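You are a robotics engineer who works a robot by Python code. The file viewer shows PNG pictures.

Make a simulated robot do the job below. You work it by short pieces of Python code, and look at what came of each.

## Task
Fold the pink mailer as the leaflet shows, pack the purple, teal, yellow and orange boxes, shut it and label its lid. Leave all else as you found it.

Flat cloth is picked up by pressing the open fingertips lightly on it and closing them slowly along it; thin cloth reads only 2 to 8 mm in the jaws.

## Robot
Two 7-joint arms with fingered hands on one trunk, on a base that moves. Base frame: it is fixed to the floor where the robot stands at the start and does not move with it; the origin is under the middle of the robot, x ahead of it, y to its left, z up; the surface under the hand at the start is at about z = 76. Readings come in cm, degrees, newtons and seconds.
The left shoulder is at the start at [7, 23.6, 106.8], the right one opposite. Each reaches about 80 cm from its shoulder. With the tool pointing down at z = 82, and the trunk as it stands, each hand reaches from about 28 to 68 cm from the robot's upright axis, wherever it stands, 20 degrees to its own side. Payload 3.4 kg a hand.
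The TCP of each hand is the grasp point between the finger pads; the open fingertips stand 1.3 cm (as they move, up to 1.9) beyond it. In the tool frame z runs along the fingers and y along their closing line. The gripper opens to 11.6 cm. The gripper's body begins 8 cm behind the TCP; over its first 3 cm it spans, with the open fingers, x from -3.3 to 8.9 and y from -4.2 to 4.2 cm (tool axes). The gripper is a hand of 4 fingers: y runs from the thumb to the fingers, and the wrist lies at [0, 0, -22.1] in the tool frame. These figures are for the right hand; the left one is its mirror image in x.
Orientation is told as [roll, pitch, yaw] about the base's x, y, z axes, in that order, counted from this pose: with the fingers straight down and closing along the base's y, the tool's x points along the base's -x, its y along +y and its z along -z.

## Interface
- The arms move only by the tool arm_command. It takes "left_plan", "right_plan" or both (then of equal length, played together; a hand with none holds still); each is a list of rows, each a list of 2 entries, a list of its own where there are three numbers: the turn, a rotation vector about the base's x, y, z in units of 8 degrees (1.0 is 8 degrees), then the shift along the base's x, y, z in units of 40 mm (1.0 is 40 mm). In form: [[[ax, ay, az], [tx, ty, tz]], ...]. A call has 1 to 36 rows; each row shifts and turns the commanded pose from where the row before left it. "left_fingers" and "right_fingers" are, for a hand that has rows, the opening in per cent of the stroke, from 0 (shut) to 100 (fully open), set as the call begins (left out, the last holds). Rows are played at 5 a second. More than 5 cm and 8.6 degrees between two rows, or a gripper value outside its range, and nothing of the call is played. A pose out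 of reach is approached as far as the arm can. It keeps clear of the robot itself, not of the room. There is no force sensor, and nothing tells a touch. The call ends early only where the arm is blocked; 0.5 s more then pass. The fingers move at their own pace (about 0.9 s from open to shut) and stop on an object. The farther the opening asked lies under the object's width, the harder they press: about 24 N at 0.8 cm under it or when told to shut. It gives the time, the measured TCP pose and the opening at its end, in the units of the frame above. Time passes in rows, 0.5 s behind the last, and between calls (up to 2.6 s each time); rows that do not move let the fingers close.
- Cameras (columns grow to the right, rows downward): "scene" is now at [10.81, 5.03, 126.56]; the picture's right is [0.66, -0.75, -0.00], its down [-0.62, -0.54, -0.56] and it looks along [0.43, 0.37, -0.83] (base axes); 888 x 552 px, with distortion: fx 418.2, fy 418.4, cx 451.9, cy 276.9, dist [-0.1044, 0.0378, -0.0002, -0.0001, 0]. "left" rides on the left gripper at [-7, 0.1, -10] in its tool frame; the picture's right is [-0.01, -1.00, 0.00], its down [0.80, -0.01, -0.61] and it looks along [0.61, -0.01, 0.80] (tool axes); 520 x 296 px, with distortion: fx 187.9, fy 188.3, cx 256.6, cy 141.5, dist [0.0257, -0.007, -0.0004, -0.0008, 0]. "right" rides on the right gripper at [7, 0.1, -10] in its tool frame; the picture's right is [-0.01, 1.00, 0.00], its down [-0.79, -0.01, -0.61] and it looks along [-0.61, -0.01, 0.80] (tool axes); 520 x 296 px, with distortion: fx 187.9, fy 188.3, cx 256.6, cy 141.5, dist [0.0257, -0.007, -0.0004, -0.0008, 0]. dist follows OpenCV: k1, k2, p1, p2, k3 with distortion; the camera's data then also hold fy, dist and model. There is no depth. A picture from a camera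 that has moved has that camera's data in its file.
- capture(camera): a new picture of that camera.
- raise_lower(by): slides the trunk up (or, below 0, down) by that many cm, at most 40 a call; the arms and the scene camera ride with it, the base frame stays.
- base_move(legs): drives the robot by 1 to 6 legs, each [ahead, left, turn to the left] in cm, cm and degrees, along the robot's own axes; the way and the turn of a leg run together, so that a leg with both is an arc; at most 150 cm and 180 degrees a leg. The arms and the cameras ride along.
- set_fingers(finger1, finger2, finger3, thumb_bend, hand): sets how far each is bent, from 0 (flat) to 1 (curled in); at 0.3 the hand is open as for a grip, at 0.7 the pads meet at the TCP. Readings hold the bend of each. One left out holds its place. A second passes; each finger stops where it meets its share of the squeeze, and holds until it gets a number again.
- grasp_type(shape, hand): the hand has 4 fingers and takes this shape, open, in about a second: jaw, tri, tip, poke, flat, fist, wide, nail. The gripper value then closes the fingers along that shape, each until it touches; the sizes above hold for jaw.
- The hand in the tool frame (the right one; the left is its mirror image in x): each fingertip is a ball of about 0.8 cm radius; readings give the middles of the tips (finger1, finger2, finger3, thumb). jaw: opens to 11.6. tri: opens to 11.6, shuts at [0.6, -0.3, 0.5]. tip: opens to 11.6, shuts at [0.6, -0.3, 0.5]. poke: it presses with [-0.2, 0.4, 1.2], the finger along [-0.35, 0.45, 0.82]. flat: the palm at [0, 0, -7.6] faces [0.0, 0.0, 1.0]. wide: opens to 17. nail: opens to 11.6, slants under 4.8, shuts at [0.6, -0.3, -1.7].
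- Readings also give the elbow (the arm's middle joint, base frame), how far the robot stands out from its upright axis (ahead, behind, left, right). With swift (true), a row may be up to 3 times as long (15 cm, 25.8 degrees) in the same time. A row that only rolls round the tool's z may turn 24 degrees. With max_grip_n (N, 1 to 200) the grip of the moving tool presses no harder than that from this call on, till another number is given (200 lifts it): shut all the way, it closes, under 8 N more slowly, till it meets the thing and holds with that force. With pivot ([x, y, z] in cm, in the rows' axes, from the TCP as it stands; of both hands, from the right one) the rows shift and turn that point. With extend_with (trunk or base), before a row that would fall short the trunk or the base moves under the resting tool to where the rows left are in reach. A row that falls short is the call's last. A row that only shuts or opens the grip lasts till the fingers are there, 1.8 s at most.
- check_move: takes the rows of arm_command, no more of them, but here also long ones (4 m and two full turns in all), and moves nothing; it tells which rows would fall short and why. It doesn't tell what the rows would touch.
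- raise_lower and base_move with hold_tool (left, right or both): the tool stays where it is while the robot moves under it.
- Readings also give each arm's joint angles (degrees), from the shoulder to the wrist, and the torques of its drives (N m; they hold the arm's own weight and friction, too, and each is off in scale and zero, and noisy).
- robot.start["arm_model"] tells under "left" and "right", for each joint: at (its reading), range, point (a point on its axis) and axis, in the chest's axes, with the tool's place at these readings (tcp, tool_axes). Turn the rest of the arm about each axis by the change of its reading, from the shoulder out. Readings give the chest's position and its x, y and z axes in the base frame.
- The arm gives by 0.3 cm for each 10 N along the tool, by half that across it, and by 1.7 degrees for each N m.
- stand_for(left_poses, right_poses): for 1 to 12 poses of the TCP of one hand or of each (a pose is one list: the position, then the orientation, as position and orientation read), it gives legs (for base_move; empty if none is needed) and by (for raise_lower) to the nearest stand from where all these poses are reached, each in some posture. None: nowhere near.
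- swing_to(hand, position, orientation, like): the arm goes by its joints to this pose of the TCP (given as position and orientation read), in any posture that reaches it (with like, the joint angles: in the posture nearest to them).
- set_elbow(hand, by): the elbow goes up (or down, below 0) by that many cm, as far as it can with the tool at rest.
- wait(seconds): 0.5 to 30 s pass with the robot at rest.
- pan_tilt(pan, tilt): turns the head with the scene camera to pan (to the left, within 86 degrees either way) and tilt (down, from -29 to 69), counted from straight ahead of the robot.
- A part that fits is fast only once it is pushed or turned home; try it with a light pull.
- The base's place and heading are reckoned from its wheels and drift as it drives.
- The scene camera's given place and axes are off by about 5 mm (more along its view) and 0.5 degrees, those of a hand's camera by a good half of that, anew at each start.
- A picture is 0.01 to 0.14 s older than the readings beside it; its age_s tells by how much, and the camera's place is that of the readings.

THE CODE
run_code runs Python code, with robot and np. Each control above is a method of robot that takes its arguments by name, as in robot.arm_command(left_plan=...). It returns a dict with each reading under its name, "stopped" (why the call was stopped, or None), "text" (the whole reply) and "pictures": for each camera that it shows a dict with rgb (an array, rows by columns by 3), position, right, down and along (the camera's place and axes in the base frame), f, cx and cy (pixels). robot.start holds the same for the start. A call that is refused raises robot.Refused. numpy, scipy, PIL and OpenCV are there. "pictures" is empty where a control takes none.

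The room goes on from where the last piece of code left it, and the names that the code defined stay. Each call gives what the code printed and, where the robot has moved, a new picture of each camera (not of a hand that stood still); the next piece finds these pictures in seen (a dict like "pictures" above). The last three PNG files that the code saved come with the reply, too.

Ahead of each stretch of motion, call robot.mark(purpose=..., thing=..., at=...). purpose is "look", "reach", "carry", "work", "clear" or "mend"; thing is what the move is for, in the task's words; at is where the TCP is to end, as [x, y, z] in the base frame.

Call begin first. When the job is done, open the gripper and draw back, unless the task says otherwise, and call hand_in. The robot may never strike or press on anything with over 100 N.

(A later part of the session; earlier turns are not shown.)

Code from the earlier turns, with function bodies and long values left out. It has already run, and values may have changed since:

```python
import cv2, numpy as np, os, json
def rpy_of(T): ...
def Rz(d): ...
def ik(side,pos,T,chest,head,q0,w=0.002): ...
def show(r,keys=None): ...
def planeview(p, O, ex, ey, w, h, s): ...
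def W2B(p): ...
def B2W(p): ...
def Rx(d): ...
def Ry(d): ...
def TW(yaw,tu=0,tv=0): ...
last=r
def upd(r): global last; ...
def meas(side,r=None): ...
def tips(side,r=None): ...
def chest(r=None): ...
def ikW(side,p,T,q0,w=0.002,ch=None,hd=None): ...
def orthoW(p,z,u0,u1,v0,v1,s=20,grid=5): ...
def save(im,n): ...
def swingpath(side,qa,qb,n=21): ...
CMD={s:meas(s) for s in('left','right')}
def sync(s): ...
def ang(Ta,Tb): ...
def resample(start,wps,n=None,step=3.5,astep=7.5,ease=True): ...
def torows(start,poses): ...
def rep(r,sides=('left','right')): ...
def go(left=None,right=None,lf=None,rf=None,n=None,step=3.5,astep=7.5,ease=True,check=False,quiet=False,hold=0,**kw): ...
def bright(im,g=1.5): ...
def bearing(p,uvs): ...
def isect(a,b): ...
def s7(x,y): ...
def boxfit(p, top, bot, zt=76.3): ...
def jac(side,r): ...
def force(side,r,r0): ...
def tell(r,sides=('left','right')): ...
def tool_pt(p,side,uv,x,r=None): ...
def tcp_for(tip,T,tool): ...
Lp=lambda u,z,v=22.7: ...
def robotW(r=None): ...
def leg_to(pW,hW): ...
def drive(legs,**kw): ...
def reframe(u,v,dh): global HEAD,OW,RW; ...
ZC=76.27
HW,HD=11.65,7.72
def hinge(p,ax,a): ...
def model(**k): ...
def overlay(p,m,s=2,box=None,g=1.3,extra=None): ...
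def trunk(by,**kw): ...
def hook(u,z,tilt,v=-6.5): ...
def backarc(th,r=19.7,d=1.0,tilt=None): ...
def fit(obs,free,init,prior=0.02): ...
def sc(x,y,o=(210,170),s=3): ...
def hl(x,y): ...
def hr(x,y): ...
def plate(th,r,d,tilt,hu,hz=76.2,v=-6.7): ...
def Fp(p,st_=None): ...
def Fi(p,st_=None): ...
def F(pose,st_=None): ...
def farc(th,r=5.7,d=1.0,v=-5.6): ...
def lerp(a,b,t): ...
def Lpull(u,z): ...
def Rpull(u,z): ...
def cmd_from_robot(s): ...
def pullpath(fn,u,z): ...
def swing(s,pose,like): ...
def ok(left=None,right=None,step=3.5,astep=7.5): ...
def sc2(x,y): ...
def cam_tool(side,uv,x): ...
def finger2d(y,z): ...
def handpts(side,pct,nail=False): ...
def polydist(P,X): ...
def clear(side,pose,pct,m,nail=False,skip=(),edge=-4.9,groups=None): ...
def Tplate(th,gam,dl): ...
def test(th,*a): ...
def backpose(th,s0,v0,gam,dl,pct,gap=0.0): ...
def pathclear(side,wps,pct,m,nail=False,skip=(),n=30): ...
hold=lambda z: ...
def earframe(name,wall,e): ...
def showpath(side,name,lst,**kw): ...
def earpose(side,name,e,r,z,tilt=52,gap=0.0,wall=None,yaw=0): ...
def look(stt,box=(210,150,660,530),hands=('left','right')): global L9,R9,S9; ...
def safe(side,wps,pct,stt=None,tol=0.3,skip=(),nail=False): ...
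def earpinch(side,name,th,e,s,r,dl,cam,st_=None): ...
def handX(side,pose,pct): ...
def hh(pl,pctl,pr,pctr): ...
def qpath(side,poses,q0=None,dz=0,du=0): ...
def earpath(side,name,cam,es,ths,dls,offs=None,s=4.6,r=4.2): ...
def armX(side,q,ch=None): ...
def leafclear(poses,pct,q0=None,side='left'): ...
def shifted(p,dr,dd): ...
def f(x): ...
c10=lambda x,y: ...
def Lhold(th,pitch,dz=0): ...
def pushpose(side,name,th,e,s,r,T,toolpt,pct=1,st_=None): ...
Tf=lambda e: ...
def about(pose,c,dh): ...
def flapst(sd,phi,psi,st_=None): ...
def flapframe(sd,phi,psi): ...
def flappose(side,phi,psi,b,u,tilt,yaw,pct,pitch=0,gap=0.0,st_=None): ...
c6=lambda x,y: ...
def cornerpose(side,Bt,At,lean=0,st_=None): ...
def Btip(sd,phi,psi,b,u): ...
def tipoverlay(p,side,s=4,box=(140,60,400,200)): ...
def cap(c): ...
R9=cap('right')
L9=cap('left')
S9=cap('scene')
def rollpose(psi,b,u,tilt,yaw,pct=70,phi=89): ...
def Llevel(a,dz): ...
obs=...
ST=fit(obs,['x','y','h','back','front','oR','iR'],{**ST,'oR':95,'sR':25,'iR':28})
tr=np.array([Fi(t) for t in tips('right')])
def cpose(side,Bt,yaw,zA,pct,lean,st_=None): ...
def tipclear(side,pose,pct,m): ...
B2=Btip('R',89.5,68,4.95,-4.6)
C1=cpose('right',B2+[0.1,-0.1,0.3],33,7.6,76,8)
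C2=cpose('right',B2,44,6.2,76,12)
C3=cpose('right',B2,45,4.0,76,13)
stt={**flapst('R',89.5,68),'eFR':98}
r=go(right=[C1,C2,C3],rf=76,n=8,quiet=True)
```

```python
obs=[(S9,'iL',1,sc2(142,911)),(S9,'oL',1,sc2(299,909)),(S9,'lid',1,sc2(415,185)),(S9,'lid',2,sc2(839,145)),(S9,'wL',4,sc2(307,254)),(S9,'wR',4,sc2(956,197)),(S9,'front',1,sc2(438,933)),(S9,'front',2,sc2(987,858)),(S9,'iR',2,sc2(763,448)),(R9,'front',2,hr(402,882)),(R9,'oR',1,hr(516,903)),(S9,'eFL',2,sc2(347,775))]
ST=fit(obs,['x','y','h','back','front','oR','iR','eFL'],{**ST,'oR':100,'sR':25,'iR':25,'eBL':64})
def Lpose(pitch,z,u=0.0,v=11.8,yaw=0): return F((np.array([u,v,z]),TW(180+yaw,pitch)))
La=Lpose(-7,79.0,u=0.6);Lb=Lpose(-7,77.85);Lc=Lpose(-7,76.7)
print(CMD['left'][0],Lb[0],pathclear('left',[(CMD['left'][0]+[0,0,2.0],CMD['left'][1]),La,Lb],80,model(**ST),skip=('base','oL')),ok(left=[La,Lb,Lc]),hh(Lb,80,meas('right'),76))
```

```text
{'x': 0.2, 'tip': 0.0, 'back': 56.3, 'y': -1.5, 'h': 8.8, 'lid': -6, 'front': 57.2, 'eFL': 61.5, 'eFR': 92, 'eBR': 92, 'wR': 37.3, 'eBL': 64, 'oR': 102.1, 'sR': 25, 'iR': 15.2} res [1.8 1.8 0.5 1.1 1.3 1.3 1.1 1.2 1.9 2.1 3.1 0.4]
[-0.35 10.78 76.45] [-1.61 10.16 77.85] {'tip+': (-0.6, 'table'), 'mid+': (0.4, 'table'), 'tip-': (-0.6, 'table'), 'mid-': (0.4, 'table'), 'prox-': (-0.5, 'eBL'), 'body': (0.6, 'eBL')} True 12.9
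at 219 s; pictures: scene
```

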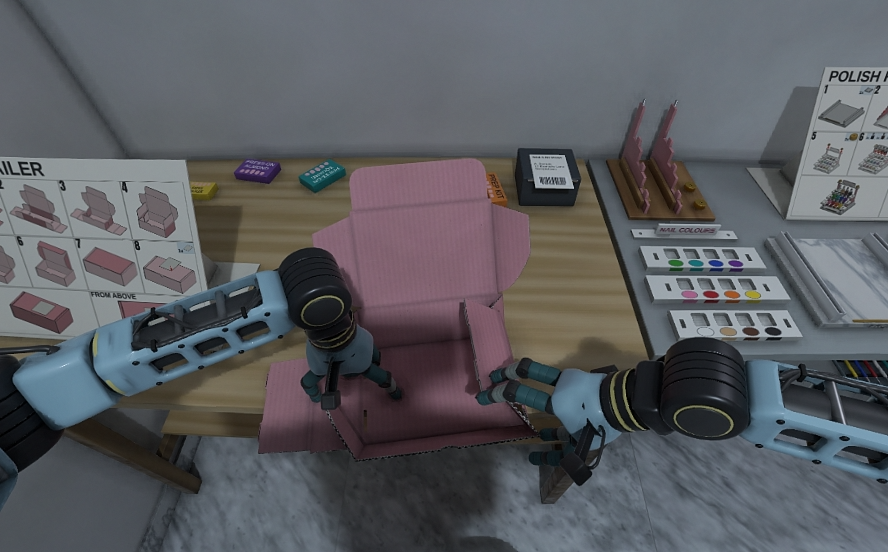

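```python
import inspect, time
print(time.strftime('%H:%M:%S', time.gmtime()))
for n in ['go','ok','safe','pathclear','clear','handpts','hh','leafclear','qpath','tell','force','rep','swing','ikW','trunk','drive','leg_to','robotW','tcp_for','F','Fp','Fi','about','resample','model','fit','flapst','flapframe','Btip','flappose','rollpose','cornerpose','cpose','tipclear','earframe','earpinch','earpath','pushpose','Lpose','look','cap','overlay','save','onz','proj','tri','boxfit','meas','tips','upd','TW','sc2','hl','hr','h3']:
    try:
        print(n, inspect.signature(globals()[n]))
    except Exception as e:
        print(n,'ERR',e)
print(ST)
print(CMD)
look()
```

```text
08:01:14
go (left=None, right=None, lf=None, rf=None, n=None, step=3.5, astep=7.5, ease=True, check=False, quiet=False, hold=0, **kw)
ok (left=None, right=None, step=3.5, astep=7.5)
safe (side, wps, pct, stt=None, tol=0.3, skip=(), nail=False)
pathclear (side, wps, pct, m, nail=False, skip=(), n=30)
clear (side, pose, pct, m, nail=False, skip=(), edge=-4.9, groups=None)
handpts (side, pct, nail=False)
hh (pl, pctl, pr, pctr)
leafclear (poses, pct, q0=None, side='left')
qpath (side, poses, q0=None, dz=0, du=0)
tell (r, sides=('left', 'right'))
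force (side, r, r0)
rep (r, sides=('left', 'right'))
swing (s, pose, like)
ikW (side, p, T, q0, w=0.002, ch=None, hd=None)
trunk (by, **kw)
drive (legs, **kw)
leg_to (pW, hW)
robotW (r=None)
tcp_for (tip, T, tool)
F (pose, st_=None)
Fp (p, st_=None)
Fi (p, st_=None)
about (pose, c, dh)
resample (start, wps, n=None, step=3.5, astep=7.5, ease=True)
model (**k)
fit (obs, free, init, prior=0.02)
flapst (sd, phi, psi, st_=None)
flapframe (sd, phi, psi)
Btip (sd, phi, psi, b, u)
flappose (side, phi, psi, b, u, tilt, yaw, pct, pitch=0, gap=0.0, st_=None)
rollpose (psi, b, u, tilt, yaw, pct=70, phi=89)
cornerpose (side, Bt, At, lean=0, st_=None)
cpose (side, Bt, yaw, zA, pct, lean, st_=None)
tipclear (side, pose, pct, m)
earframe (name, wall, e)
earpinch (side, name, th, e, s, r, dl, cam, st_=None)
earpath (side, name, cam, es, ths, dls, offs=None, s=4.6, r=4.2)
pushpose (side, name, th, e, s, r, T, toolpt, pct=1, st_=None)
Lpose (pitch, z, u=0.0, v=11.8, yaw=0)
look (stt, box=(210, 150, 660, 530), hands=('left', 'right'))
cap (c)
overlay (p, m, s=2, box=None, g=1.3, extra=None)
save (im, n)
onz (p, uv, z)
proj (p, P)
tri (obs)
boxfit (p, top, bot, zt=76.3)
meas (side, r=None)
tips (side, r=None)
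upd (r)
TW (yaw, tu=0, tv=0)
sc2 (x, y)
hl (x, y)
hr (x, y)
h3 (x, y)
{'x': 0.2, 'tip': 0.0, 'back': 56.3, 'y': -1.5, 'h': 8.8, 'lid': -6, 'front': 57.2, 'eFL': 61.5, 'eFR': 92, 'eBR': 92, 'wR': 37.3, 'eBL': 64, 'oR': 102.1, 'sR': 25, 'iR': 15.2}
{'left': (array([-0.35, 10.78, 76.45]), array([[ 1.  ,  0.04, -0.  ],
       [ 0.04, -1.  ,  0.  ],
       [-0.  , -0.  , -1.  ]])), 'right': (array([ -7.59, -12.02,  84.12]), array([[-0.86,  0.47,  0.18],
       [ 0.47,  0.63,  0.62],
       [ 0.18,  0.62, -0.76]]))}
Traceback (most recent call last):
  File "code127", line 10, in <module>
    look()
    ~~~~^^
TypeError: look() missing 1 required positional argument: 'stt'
at 219 s; pictures: none, as the robot has not moved
```

```python
look(ST)
```

```text
at 219 s; pictures: a.png, b.png
```

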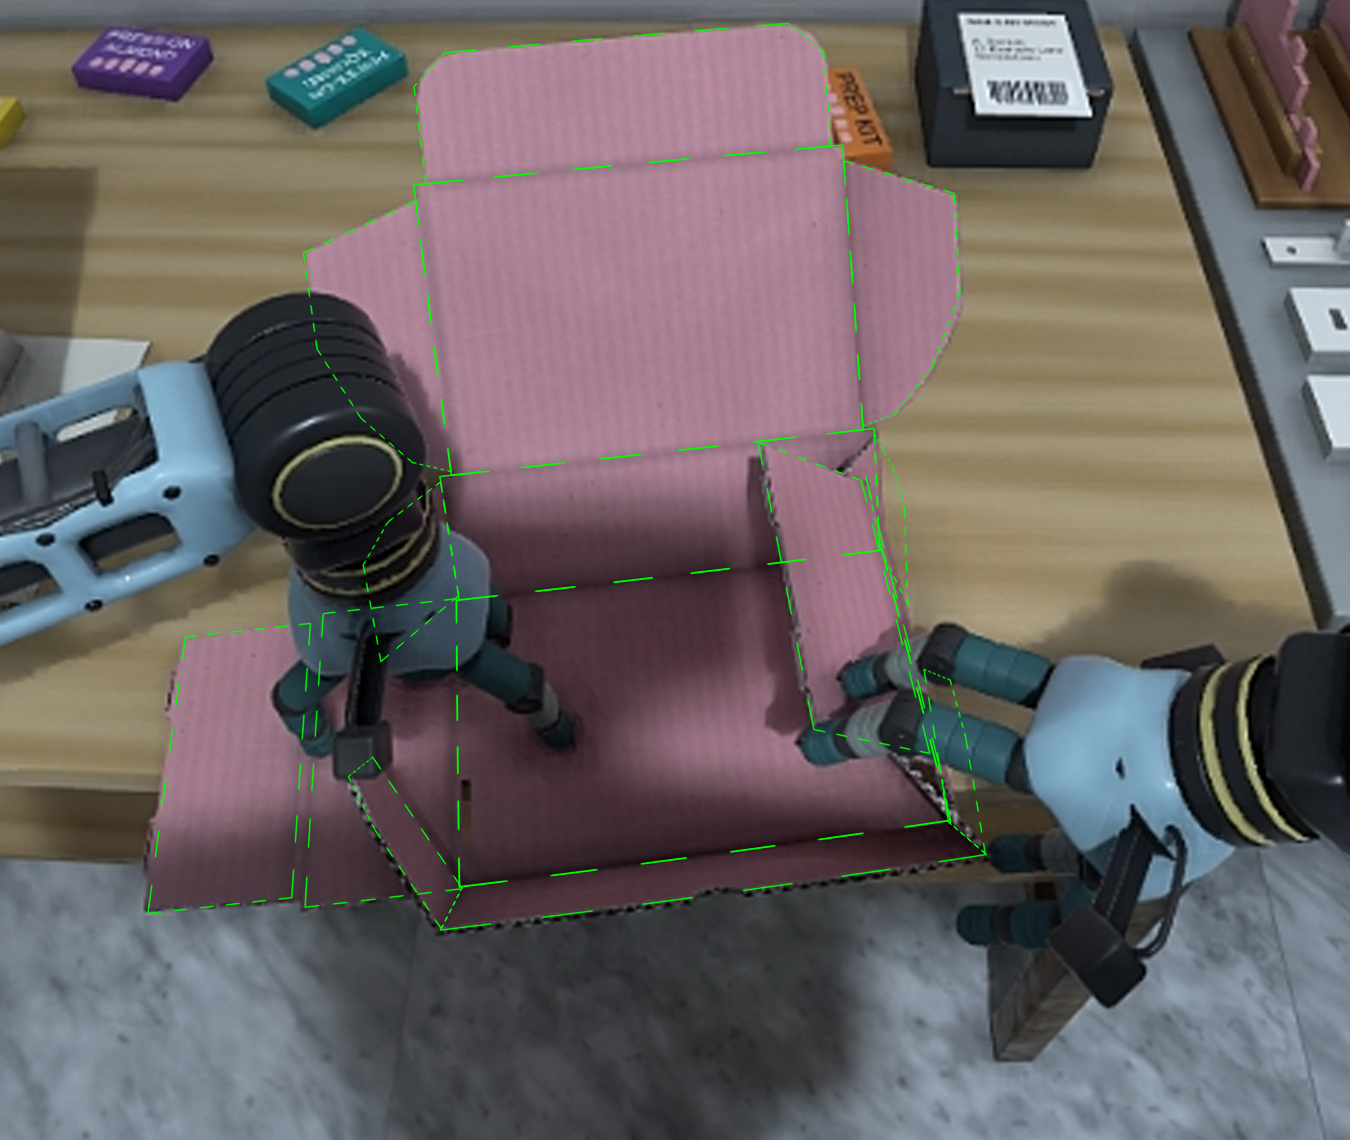

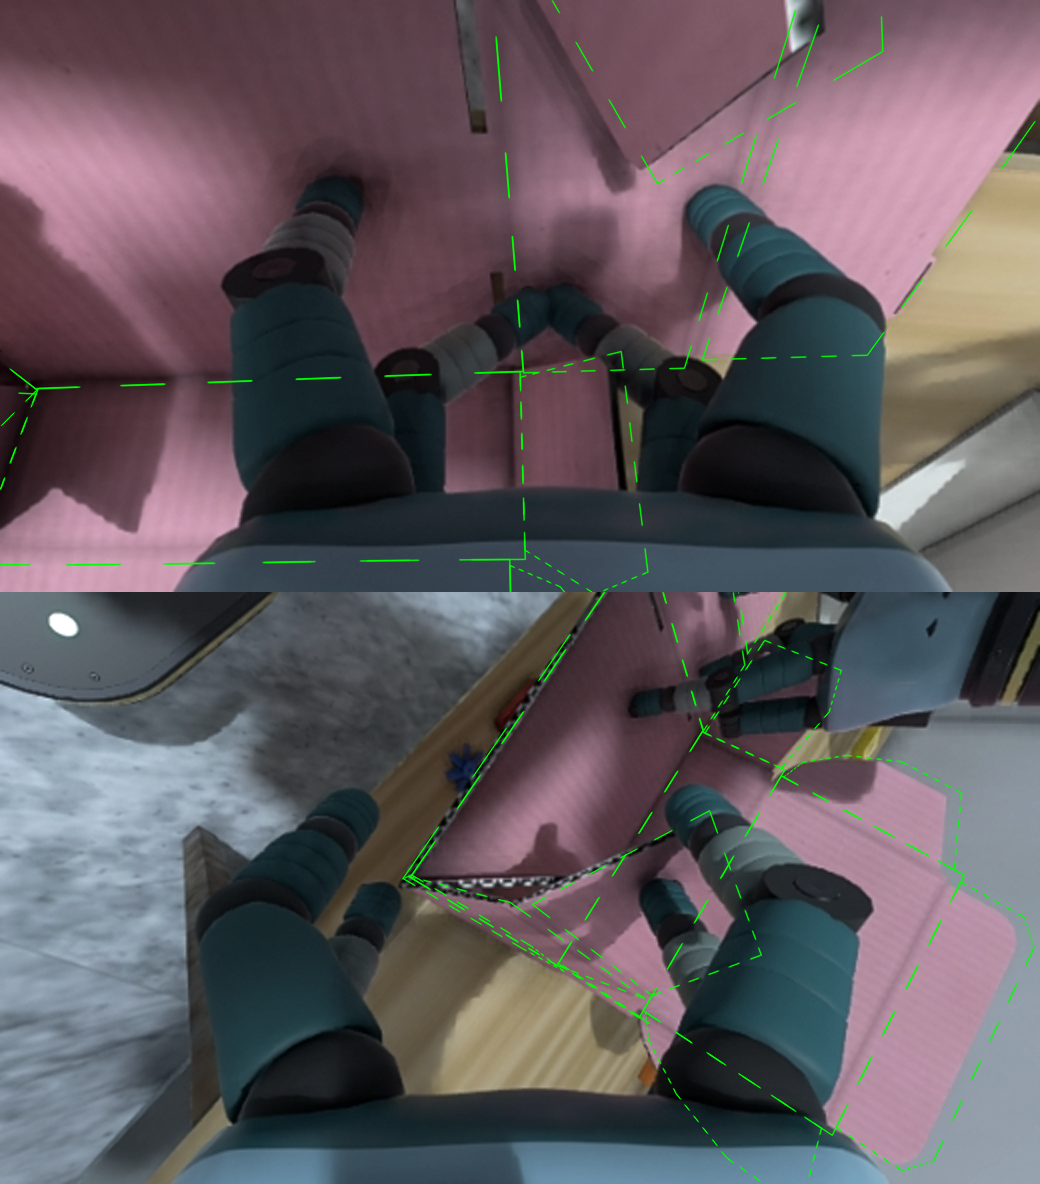

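```python
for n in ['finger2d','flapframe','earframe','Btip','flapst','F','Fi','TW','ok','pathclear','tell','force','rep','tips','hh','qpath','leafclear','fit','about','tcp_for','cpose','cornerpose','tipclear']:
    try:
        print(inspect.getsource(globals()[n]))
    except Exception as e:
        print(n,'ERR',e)
m=model(**ST)
print({k:np.round(Fi(v),1) if False else None for k,v in m.items()} and '')
for k in ['eFL','eBL']: print(k,np.round([Fi(p) for p in m[k]],1).tolist())
print('tips',np.round([Fi(p) for p in tips('left')],1) if not isinstance(tips('left'),dict) else {k:np.round(Fi(v),1) for k,v in tips('left').items()})
```

```text
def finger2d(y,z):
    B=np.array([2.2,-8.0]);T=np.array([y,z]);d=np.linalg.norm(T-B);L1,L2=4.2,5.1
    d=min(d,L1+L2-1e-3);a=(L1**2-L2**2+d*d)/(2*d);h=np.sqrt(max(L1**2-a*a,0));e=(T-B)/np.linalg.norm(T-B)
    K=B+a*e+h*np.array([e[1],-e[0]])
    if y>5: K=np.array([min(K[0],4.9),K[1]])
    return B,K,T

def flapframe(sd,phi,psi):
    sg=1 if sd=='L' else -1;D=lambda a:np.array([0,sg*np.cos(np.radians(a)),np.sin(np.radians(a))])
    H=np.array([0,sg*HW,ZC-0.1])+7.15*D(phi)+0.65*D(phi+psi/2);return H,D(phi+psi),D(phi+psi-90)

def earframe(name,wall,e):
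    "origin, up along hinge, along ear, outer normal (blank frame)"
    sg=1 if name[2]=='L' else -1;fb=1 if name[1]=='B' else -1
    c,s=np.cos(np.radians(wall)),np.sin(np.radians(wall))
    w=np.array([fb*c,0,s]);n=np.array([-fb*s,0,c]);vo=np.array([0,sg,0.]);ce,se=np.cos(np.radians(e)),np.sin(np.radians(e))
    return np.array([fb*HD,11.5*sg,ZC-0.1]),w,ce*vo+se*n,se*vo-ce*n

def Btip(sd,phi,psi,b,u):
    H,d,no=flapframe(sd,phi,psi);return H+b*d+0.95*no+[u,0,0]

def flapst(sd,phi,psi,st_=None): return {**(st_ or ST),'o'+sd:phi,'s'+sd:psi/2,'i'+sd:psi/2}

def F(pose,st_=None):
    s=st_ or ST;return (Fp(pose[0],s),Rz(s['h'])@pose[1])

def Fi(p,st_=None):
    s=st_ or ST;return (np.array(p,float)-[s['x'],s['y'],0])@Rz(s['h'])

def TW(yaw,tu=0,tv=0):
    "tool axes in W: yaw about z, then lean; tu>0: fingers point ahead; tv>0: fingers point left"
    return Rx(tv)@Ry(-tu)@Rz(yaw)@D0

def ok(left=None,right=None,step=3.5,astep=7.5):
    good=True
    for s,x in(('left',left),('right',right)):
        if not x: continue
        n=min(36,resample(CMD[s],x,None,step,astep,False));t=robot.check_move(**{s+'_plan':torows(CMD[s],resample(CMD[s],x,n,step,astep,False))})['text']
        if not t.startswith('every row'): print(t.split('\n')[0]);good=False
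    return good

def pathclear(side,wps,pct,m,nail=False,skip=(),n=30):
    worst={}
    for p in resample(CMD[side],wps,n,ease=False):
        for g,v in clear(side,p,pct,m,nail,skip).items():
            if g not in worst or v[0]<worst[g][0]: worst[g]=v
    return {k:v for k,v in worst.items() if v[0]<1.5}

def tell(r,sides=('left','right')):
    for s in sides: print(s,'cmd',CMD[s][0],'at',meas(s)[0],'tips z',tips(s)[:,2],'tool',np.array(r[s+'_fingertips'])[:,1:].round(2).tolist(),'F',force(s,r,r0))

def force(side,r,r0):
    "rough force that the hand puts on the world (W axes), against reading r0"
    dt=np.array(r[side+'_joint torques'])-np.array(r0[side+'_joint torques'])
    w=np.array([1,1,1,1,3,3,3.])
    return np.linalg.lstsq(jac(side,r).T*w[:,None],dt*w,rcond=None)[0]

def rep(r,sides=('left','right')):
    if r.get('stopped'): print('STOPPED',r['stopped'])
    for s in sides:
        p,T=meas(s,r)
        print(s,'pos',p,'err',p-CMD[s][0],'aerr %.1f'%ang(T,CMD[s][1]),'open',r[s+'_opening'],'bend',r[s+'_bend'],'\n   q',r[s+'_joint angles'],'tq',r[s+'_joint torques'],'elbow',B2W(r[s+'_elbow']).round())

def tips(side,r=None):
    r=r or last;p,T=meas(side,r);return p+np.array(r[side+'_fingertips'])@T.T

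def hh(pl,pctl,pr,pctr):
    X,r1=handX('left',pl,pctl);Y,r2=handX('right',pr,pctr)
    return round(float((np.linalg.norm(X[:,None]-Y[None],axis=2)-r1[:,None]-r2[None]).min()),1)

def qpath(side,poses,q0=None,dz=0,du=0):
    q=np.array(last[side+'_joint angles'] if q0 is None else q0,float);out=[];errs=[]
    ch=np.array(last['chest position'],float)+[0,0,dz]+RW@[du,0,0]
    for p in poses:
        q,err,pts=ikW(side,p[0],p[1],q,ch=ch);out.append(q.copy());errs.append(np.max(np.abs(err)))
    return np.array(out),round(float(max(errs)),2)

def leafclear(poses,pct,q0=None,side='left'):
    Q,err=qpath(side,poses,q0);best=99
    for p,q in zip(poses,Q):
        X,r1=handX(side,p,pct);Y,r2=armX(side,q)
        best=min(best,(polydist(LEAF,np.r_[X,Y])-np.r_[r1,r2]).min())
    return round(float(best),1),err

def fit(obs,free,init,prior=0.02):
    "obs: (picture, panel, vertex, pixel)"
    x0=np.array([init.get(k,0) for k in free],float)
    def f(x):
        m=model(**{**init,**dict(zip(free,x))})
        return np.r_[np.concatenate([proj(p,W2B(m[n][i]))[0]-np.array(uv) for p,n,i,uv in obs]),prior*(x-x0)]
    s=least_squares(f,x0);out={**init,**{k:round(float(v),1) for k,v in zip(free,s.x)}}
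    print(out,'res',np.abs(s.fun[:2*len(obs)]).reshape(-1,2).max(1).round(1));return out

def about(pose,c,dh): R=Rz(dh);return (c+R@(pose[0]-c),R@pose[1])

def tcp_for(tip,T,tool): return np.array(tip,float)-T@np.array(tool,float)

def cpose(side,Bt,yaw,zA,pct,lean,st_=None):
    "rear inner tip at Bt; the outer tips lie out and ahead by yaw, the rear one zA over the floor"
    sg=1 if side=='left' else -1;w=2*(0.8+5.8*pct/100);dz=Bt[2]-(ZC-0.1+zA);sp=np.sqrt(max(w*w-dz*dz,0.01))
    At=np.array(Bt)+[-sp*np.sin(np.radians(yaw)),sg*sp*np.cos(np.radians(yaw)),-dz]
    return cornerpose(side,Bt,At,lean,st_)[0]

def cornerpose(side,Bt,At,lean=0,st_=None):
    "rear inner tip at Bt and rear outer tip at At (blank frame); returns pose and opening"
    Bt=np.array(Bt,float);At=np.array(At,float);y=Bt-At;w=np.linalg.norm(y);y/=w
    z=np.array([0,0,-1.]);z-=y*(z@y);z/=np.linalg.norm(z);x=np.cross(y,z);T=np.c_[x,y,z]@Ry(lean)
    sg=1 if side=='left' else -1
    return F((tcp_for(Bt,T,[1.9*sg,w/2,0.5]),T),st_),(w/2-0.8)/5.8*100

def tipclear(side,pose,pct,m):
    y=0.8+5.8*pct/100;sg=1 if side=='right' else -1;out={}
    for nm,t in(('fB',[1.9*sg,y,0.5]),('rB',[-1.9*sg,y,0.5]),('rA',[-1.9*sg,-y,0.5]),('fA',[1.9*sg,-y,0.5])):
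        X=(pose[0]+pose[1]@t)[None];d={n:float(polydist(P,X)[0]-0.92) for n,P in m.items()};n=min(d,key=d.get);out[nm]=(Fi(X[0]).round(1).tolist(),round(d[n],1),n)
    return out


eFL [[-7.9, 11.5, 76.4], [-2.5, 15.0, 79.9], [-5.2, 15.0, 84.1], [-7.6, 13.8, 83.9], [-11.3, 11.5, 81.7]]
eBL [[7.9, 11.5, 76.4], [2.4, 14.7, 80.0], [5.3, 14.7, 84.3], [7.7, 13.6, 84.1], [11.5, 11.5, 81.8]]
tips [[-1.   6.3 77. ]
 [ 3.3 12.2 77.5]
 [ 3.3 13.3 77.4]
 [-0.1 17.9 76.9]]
at 219 s; pictures: none, as the robot has not moved
```

```python
def fingerpts(side,name,pct):
    "name: fB front inner(+y), rB, rA, fA ; camera side = front"
    y=0.8+5.8*pct/100;z=0.5+0.4*np.sin(np.pi*pct/100);B,K,T=finger2d(y,z);sg=1 if side=='right' else -1
    x=1.9*sg*(1 if name[0]=='f' else -1);sy=1 if name[1]=='B' else -1
    P=[[x,sy*T[0],T[1],0.8]]
    for t in np.linspace(0,0.9,8): p=K+(T-K)*t;P.append([x,sy*p[0],p[1],1.15-0.4*t])
    for t in np.linspace(0,0.75,4): p=B+(K-B)*t;P.append([x,sy*p[0],p[1],1.25])
    return np.array(P)
def fclear(side,pose,name,pct,m,skip=()):
    A=fingerpts(side,name,pct);X=pose[0]+A[:,:3]@pose[1].T
    d={n:float((polydist(P,X)-A[:,3]-0.12).min()) for n,P in m.items() if n not in skip};n=min(d,key=d.get);return round(d[n],1),n
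m=model(**ST)
for u in(0.6,0,-0.6,-1.0):
  for z in(78.2,79):
    P=Lpose(-7,z,u=u)
    print(u,z,'rA',[fclear('left',P,'rA',p,m)[0] for p in(0,20,40,60,80)],'fA',[fclear('left',P,'fA',p,m) for p in(100,80)],{k:v for k,v in clear('left',P,80,m).items() if v[0]<1.5})
for P in (Lpose(-7,77.85),Lpose(-7,76.7)): print([fclear('left',P,n,80,m,skip=('base','oL','iL')) for n in('fB','rB','rA','fA')],clear('left',P,80,m)['cam'],clear('left',P,80,m)['body'])
```

```text
0.6 78.2 rA [-0.9, -0.9, -0.4, -0.1, -0.2] fA [(0.8, 'oL'), (0.6, 'oL')] {'tip+': (0.4, 'base'), 'mid+': (1.3, 'base'), 'tip-': (0.4, 'oL'), 'mid-': (0.6, 'eBL'), 'prox-': (0.2, 'eBL')}
0.6 79 rA [-0.6, -1.0, -0.5, 0.1, 0.1] fA [(1.6, 'oL'), (1.1, 'eFL')] {'tip+': (1.2, 'base'), 'tip-': (1.2, 'oL'), 'mid-': (0.8, 'eBL'), 'prox-': (0.6, 'eBL')}
0 78.2 rA [-0.6, -0.8, -0.4, 0.0, 0.1] fA [(0.8, 'oL'), (0.5, 'eFL')] {'tip+': (0.4, 'base'), 'mid+': (1.3, 'base'), 'tip-': (0.4, 'oL'), 'mid-': (0.8, 'eBL'), 'prox-': (0.6, 'eBL')}
0 79 rA [-0.2, -0.6, -0.3, 0.3, 0.4] fA [(1.5, 'eFL'), (0.8, 'eFL')] {'tip+': (1.2, 'base'), 'tip-': (1.2, 'oL'), 'mid-': (1.1, 'eBL'), 'prox-': (1.0, 'eBL')}
-0.6 78.2 rA [-0.1, -0.3, -0.0, 0.0, 0.1] fA [(0.8, 'eFL'), (0.2, 'eFL')] {'tip+': (0.4, 'base'), 'mid+': (1.3, 'base'), 'tip-': (0.4, 'oL'), 'mid-': (0.8, 'eFL'), 'prox-': (1.1, 'eBL')}
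-0.6 79 rA [0.2, -0.1, 0.1, 0.5, 0.8] fA [(1.1, 'eFL'), (0.5, 'eFL')] {'tip+': (1.2, 'base'), 'tip-': (1.2, 'oL'), 'mid-': (1.0, 'eFL')}
-1.0 78.2 rA [0.2, 0.1, 0.0, 0.0, 0.1] fA [(0.6, 'eFL'), (0.0, 'eFL')] {'tip+': (0.4, 'base'), 'mid+': (1.3, 'base'), 'tip-': (0.4, 'oL'), 'mid-': (0.7, 'eFL'), 'prox-': (1.1, 'eFL')}
-1.0 79 rA [0.6, 0.3, 0.4, 0.8, 0.9] fA [(0.9, 'eFL'), (0.3, 'eFL')] {'tip+': (1.2, 'base'), 'tip-': (1.2, 'oL'), 'mid-': (0.8, 'eFL')}
[(4.9, 'front'), (4.4, 'eBL'), (-0.0, 'eBL'), (0.4, 'eFL')] (3.1, 'eBL') (1.6, 'eBL')
[(4.8, 'front'), (4.1, 'eBL'), (-0.5, 'eBL'), (0.1, 'eFL')] (2.1, 'eBL') (0.9, 'eBL')
at 219 s; pictures: none, as the robot has not moved
```

```python
La=Lpose(-7,79,u=-0.8)
up=(CMD['left'][0]+[0,0,1.5],CMD['left'][1])
if ok(left=[up,La]):
    robot.mark(purpose='mend',thing='pink mailer (left ears)',at=W2B(La[0]).tolist())
    rb=last
    r=go(left=[up,La],n=5)
    tell(r)
    look(ST)
```

```text
left pos [-2.36 10.02 78.95] err [ 0.04 -0.02 -0.05] aerr 0.6 open 9.16 bend [0.4, 0.76, 0.67, 0.37] 
   q [51.5, 41.4, -70.4, 110.0, 67.7, -95.2, -18.8] tq [11.29, 1.45, 4.43, 3.6, 0.08, -0.09, -0.08] elbow [-16.  36. 101.]
left cmd [-2.4  10.04 79.  ] at [-2.36 10.02 78.95] tips z [77.99 78.71 78.37 78.71] tool [[5.01, 1.15], [-0.17, 0.0], [-1.27, 0.35], [-5.59, 0.51]] F [-0.25 -2.09 18.13]
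right cmd [ -7.59 -12.02  84.12] at [ -7.33 -12.02  84.3 ] tips z [87.47 86.74 80.36 81.11] tool [[5.21, 0.56], [5.13, 0.55], [-5.23, 0.43], [-5.14, 0.42]] F [  4.51   7.92 -12.66]
at 222 s; pictures: scene, right, left, a.png, b.png
```

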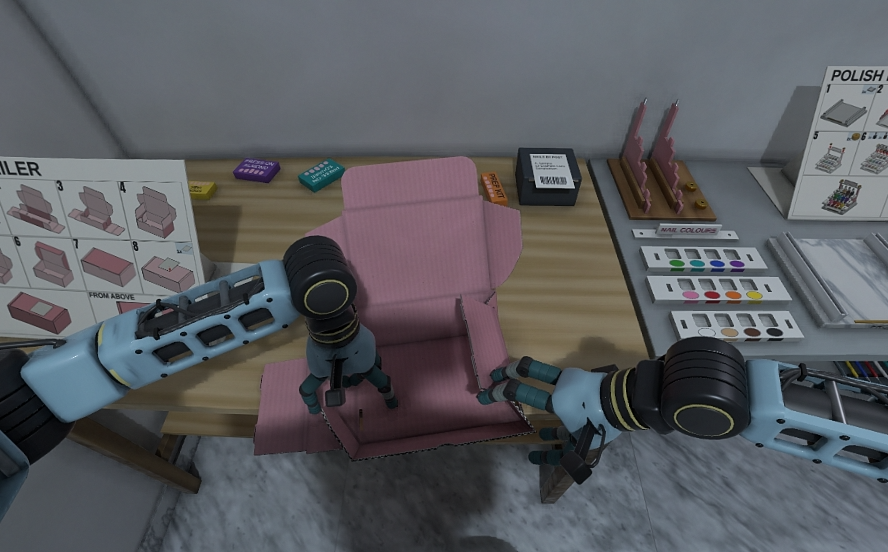

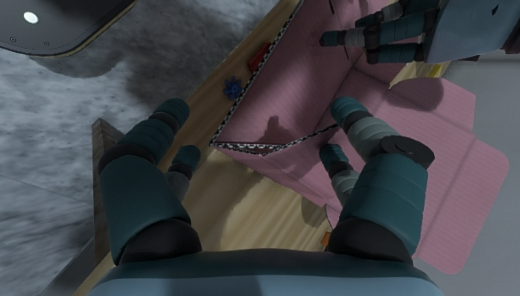

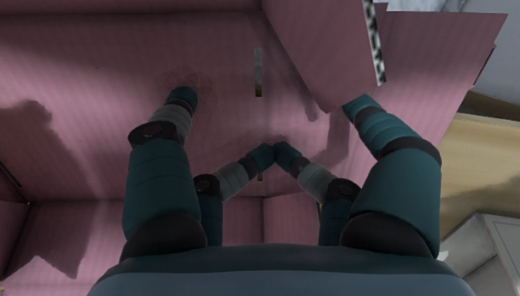

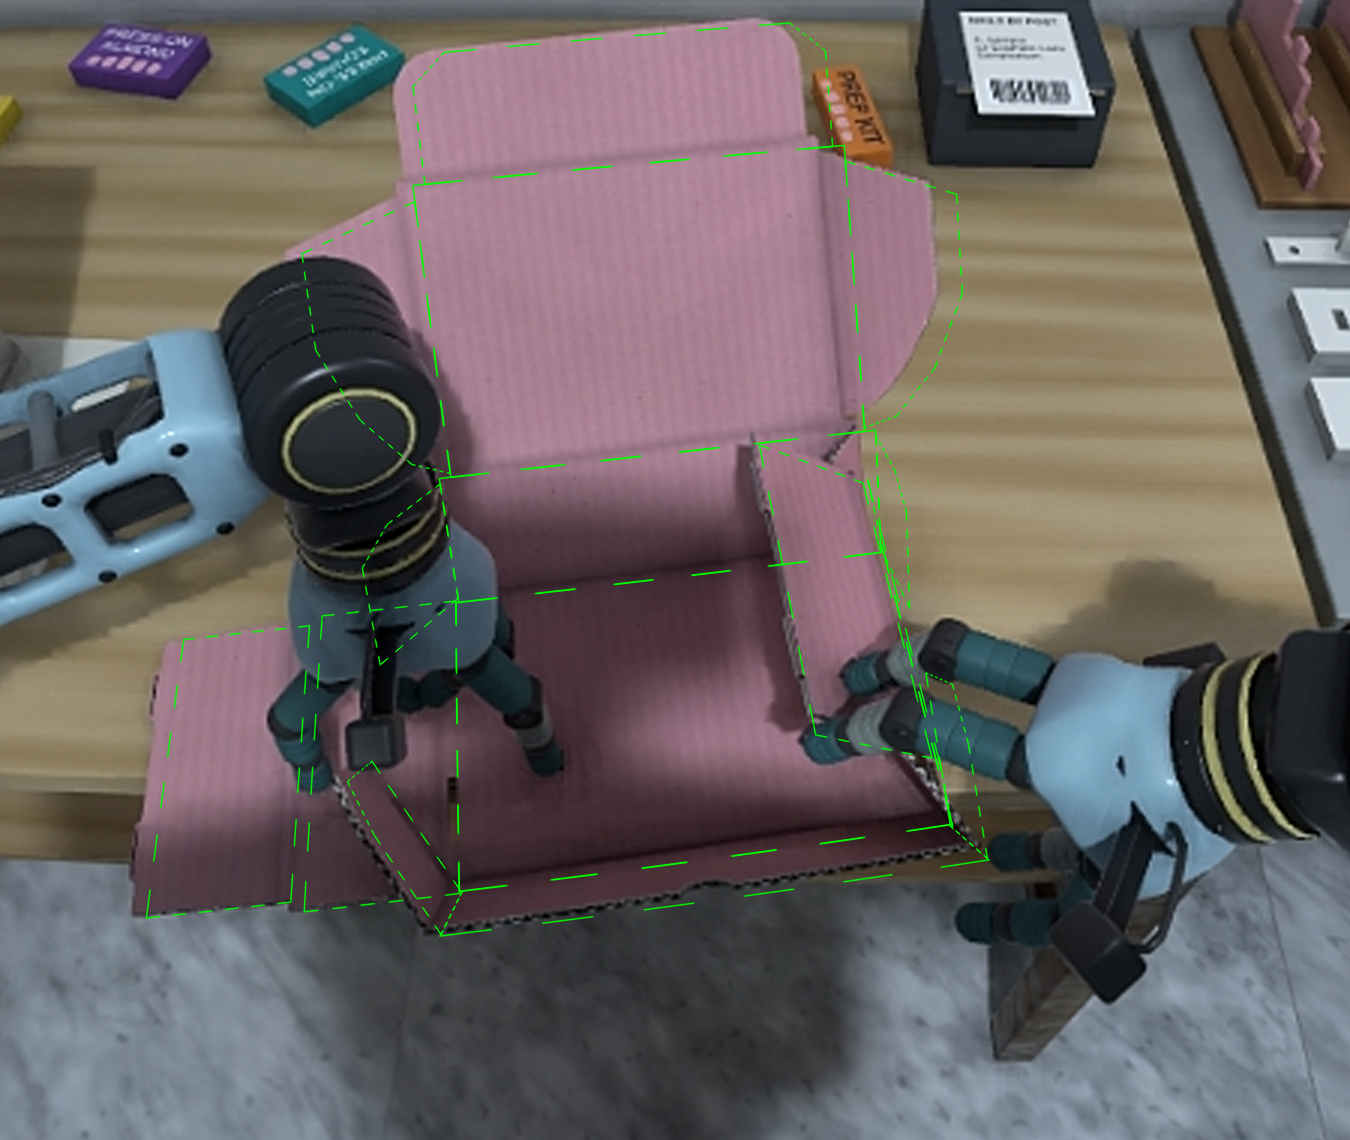

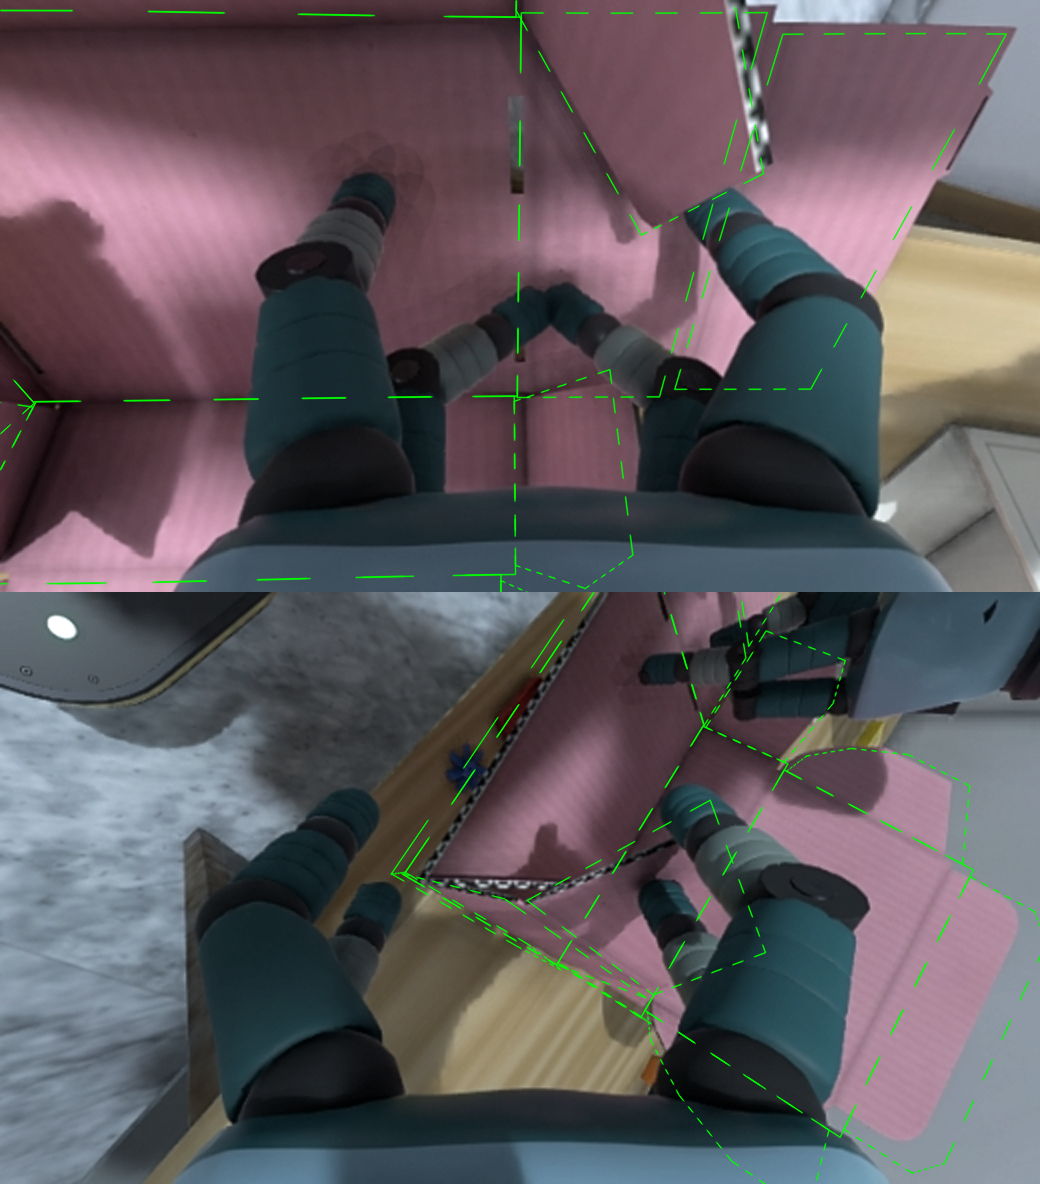

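```python
obs=[(S9,'lid',1,sc2(397,183)),(S9,'lid',2,sc2(818,136)),(S9,'iL',1,sc2(133,915)),(S9,'iL',2,sc2(163,643)),(S9,'front',1,sc2(427,932)),(S9,'front',2,sc2(970,845)),(S9,'back',2,sc2(857,424)),(L9,'iL',1,hl(1016,28)),(L9,'oL',1,hl(775,7)),(L9,'eFL',1,hl(648,236)),(L9,'eFL',2,hl(768,172)),(R9,'front',2,hr(421,880))]
ST=fit(obs,['x','y','h','front','back','eFL'],ST)
m=model(**ST)
print(Fi(CMD['left'][0]))
La=Lpose(-7,79,u=-0.8)
for P in (CMD['left'],La): print([fclear('left',P,'rA',p,m)[0] for p in(0,20,40,60,80)],[fclear('left',P,'fA',p,m) for p in(100,80)])
```

```text
{'x': 0.6, 'tip': 0.0, 'back': 54.7, 'y': -1.0, 'h': 10.4, 'lid': -6, 'front': 56.4, 'eFL': 63.5, 'eFR': 92, 'eBR': 92, 'wR': 37.3, 'eBL': 64, 'oR': 102.1, 'sR': 25, 'iR': 15.2} res [1.5 0.3 2.9 2.4 3.2 3.4 1.9 2.3 1.6 2.1 3.2 5.3]
[-0.95 11.4  79.  ]
[0.7, 0.4, 0.2, 0.4, 0.6] [(0.8, 'eFL'), (0.2, 'eFL')]
[0.4, 0.2, 0.3, 0.7, 0.9] [(1.1, 'eFL'), (0.5, 'eFL')]
at 222 s; pictures: none, as the robot has not moved
```

```python
La=Lpose(-7,79,u=-0.8);Lb=Lpose(-7,77.85,u=-0.1);Lc=Lpose(-7,76.75,u=0)
if ok(left=[La,Lb,Lc]):
    robot.mark(purpose='reach',thing='pink mailer (floor at the left ears)',at=W2B(Lc[0]).tolist())
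    r=go(left=[La],lf=80,n=2,hold=3,quiet=True)
    print(r['left_bend'],r['left_opening']);rb=r
    if max(r['left_bend'])<0.45:
        r=go(left=[Lb,Lc],n=6)
        tell(r);print(force('left',r,rb))
    look(ST)
```

```text
[0.38, 0.38, 0.38, 0.38] 9.31
left pos [-1.59 10.52 77.73] err [-0.06 -0.08  0.98] aerr 1.0 open 9.18 bend [0.38, 0.39, 0.38, 0.38] 
   q [50.3, 41.6, -70.5, 107.6, 66.1, -92.4, -19.8] tq [4.35, 3.1, 0.9, -2.12, -1.05, 0.62, 0.16] elbow [-16.  36. 101.]
left cmd [-1.53 10.61 76.75] at [-1.59 10.52 77.73] tips z [77.42 77.14 77.07 77.38] tool [[5.37, 0.52], [5.3, 0.4], [-5.5, 0.45], [-5.4, 0.54]] F [ 4.06 -2.13 -6.  ]
right cmd [ -7.59 -12.02  84.12] at [ -7.7  -12.15  84.26] tips z [87.42 86.8  80.32 81.06] tool [[5.21, 0.56], [5.2, 0.48], [-5.23, 0.43], [-5.14, 0.42]] F [ 3.42  6.7  -9.46]
[  4.46  -0.38 -24.08]
at 224 s; pictures: scene, left, a.png, b.png
```

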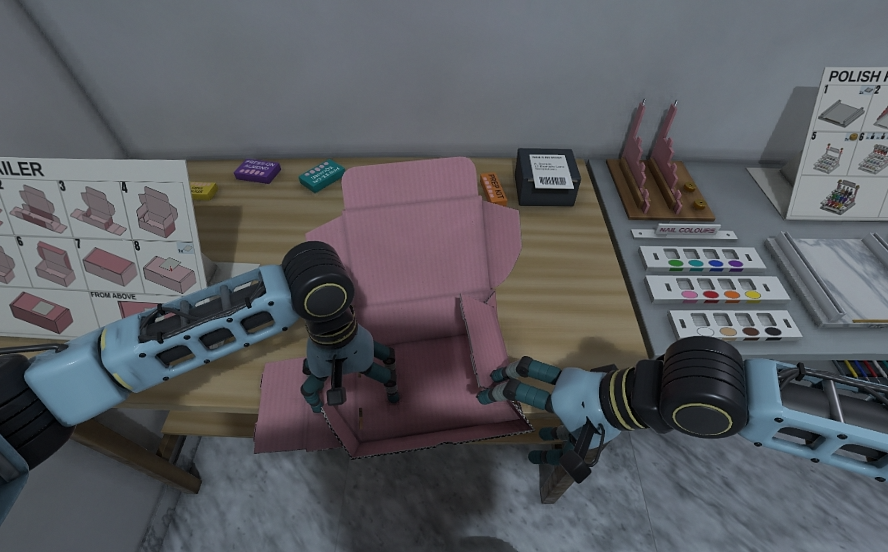

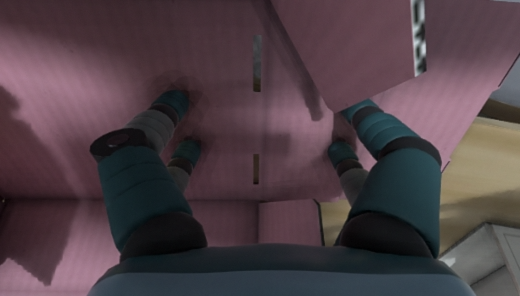

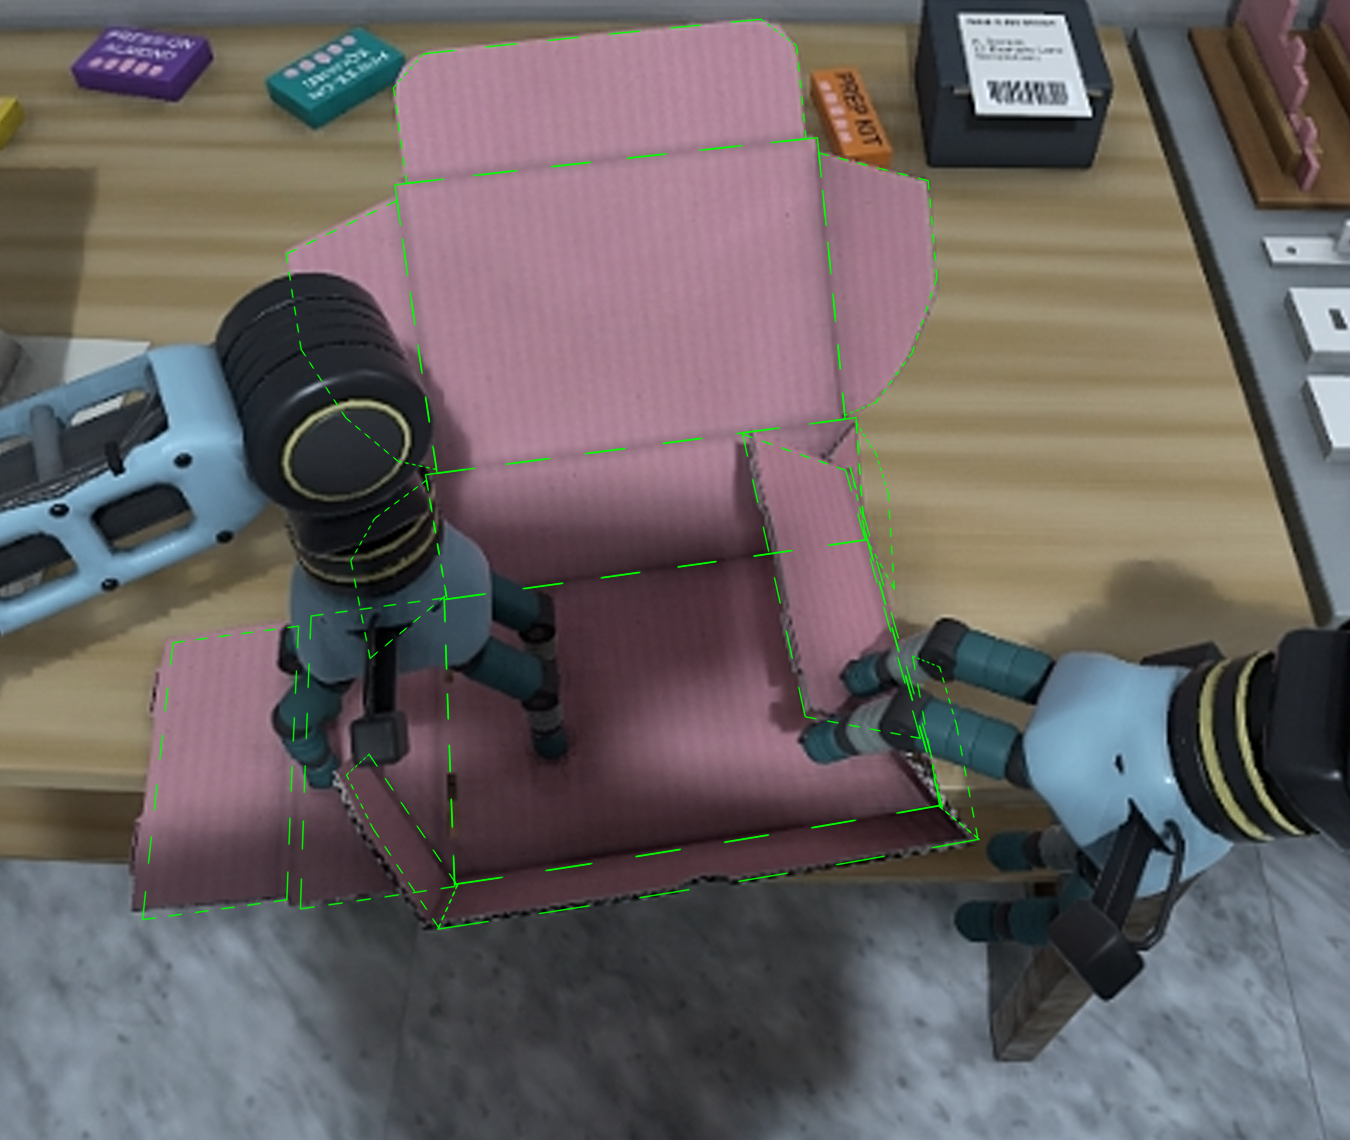

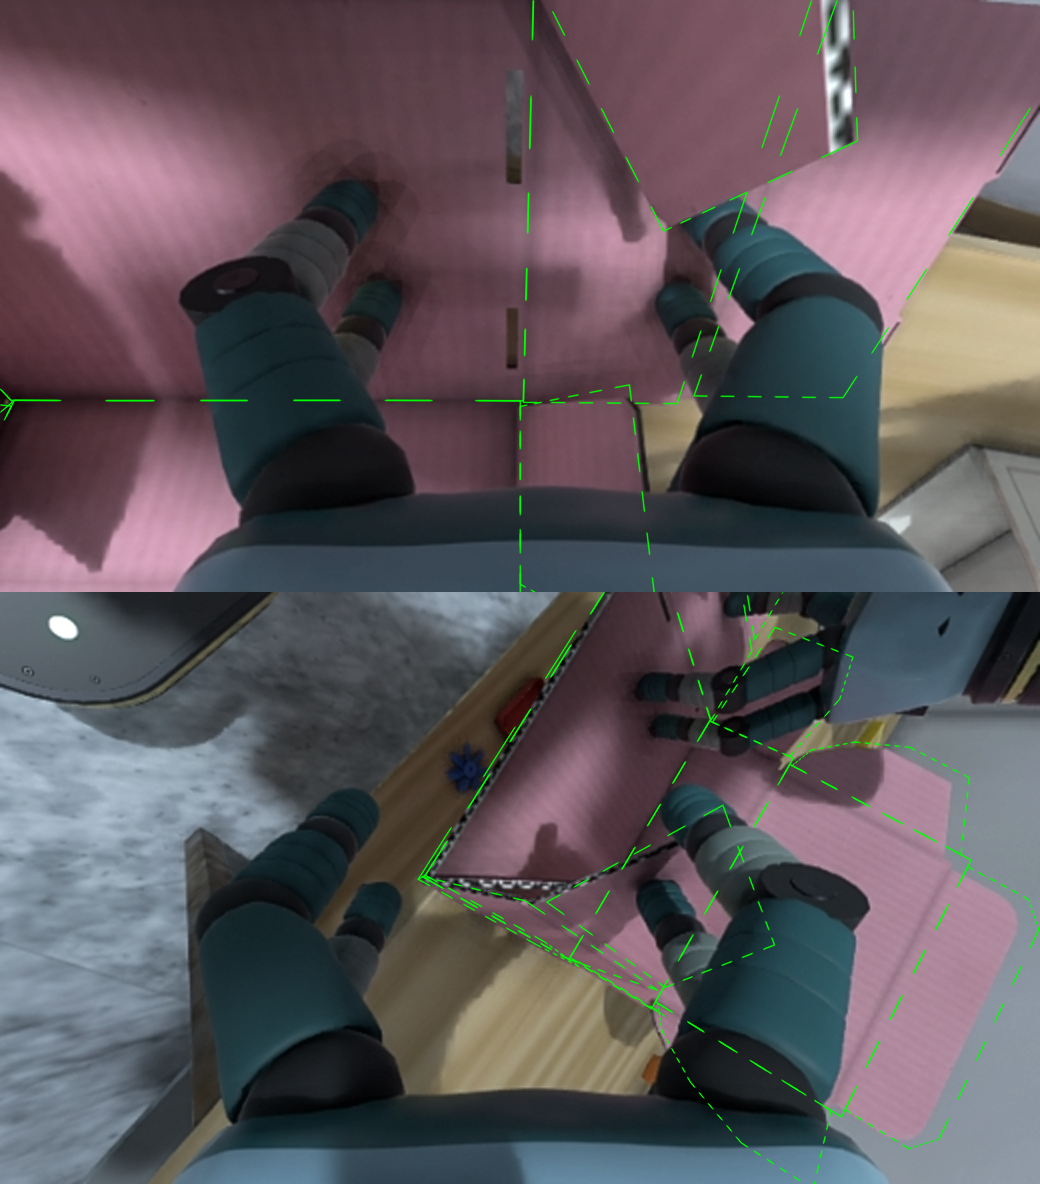

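```python
PL=meas('left')
for th in(57,65,75,85,92):
    mm=model(**{**ST,'front':th});print(th,[fclear('left',PL,n,80,{'eFL':mm['eFL']}) for n in('fA','fB')],clear('left',PL,80,{'e':mm['eFL'],'f':mm['front']},edge=999)['cam'])
print(np.round([Fi(p) for p in tips('right')],1))
T3=Rz(-ST['h'])@CMD['right'][1]
def Rtip(p,T=T3,pct=76): return F((tcp_for(p,T,[-1.9,0.8+5.8*pct/100,0.5]),T))
def wallpt(th,b,v,fb=-1,off=0.95):
    c,s=np.cos(np.radians(th)),np.sin(np.radians(th));return np.array([fb*(HD+b*c+off*s),v,ZC-0.1+b*s-off*c])
for th in(57,75,92):
    P=Rtip(wallpt(th,5.0,-2));mm=model(**{**ST,'front':th,'oR':50,'sR':12,'iR':12,'eFR':80,'eBR':80})
    print(th,P[0],{k:v for k,v in clear('right',P,76,mm).items() if v[0]<2},hh(PL,80,P,76))
rel=[Rtip([-6.2,-10.5,88.2]),Rtip([-8.0,-13,88.2]),Rtip([-10.5,-13,87.5]),Rtip([-13.8,-8,84]),Rtip(wallpt(57,5,-2.5,off=2.2))]
for P in rel:
    print(P[0],{k:v for k,v in clear('right',P,76,model(**{**ST,'oR':80,'sR':15,'iR':15,'eFR':85})).items() if v[0]<2})
print(ok(right=rel+[Rtip(wallpt(th,5.0,-2)) for th in(57,75,92)]))
print(qpath('right',rel+[Rtip(wallpt(th,5.0,-2)) for th in(57,75,92)]))
```

```text
57 [(0.4, 'eFL'), (5.3, 'eFL')] (3.6, 'e')
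65 [(0.3, 'eFL'), (5.0, 'eFL')] (3.6, 'e')
75 [(-0.1, 'eFL'), (4.6, 'eFL')] (4.0, 'e')
85 [(-0.5, 'eFL'), (4.2, 'eFL')] (4.3, 'e')
92 [(-0.2, 'eFL'), (4.0, 'eFL')] (4.3, 'f')
[[ -8.4  -5.2  87.4]
 [ -5.6  -7.6  86.8]
 [-11.6 -13.2  80.3]
 [-14.4 -10.8  81.1]]
57 [-14.27  -7.69  77.33] {'tip+': (0.0, 'front'), 'mid+': (-0.2, 'front'), 'prox+': (1.5, 'front')} 11.0
75 [-12.98  -7.45  78.24] {'tip+': (0.0, 'front'), 'mid+': (0.2, 'front')} 10.2
92 [-11.57  -7.19  78.69] {'tip+': (0.0, 'front'), 'mid+': (0.4, 'front')} 9.4
[ -7.78 -15.14  85.69] {'tip+': (-0.2, 'iR'), 'mid+': (-0.8, 'iR')}
[ -9.1  -17.92  85.69] {'tip+': (0.9, 'iR'), 'mid+': (1.8, 'iR')}
[-11.55 -18.37  84.99] {}
[-15.7  -14.05  81.49] {}
[-15.21  -8.37  76.65] {'tip+': (1.2, 'front'), 'mid+': (0.9, 'front')}
right hand would fall short: row 3, 4, 5 (row 3: joint 4 at its end (1 is at the shoulder); short by 2.6 cm and 0.0 degrees; another posture of the arm reaches the last pose; with extend_with the robot looks for a place from which the rows are in reach)
False
(array([[ 45.67,  78.98, -73.55, 140.69,  73.88, -40.19,   0.18],
       [ 44.63,  87.3 , -74.32, 142.63,  80.6 , -36.08,  -8.42],
       [ 37.58,  90.6 , -71.84, 144.  ,  81.83, -32.57, -12.78],
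       [ 16.3 ,  79.66, -63.48, 144.  ,  55.93, -32.8 ,   2.57],
       [ 10.46,  60.06, -65.29, 138.24,  32.45, -44.26,  14.65],
       [ 12.49,  58.13, -64.83, 137.86,  34.33, -46.54,  14.44],
       [ 15.08,  57.17, -63.9 , 137.48,  37.71, -48.28,  13.68],
       [ 17.49,  55.79, -63.23, 135.97,  40.84, -49.44,  12.49]]), 1.67)
at 224 s; pictures: scene
```

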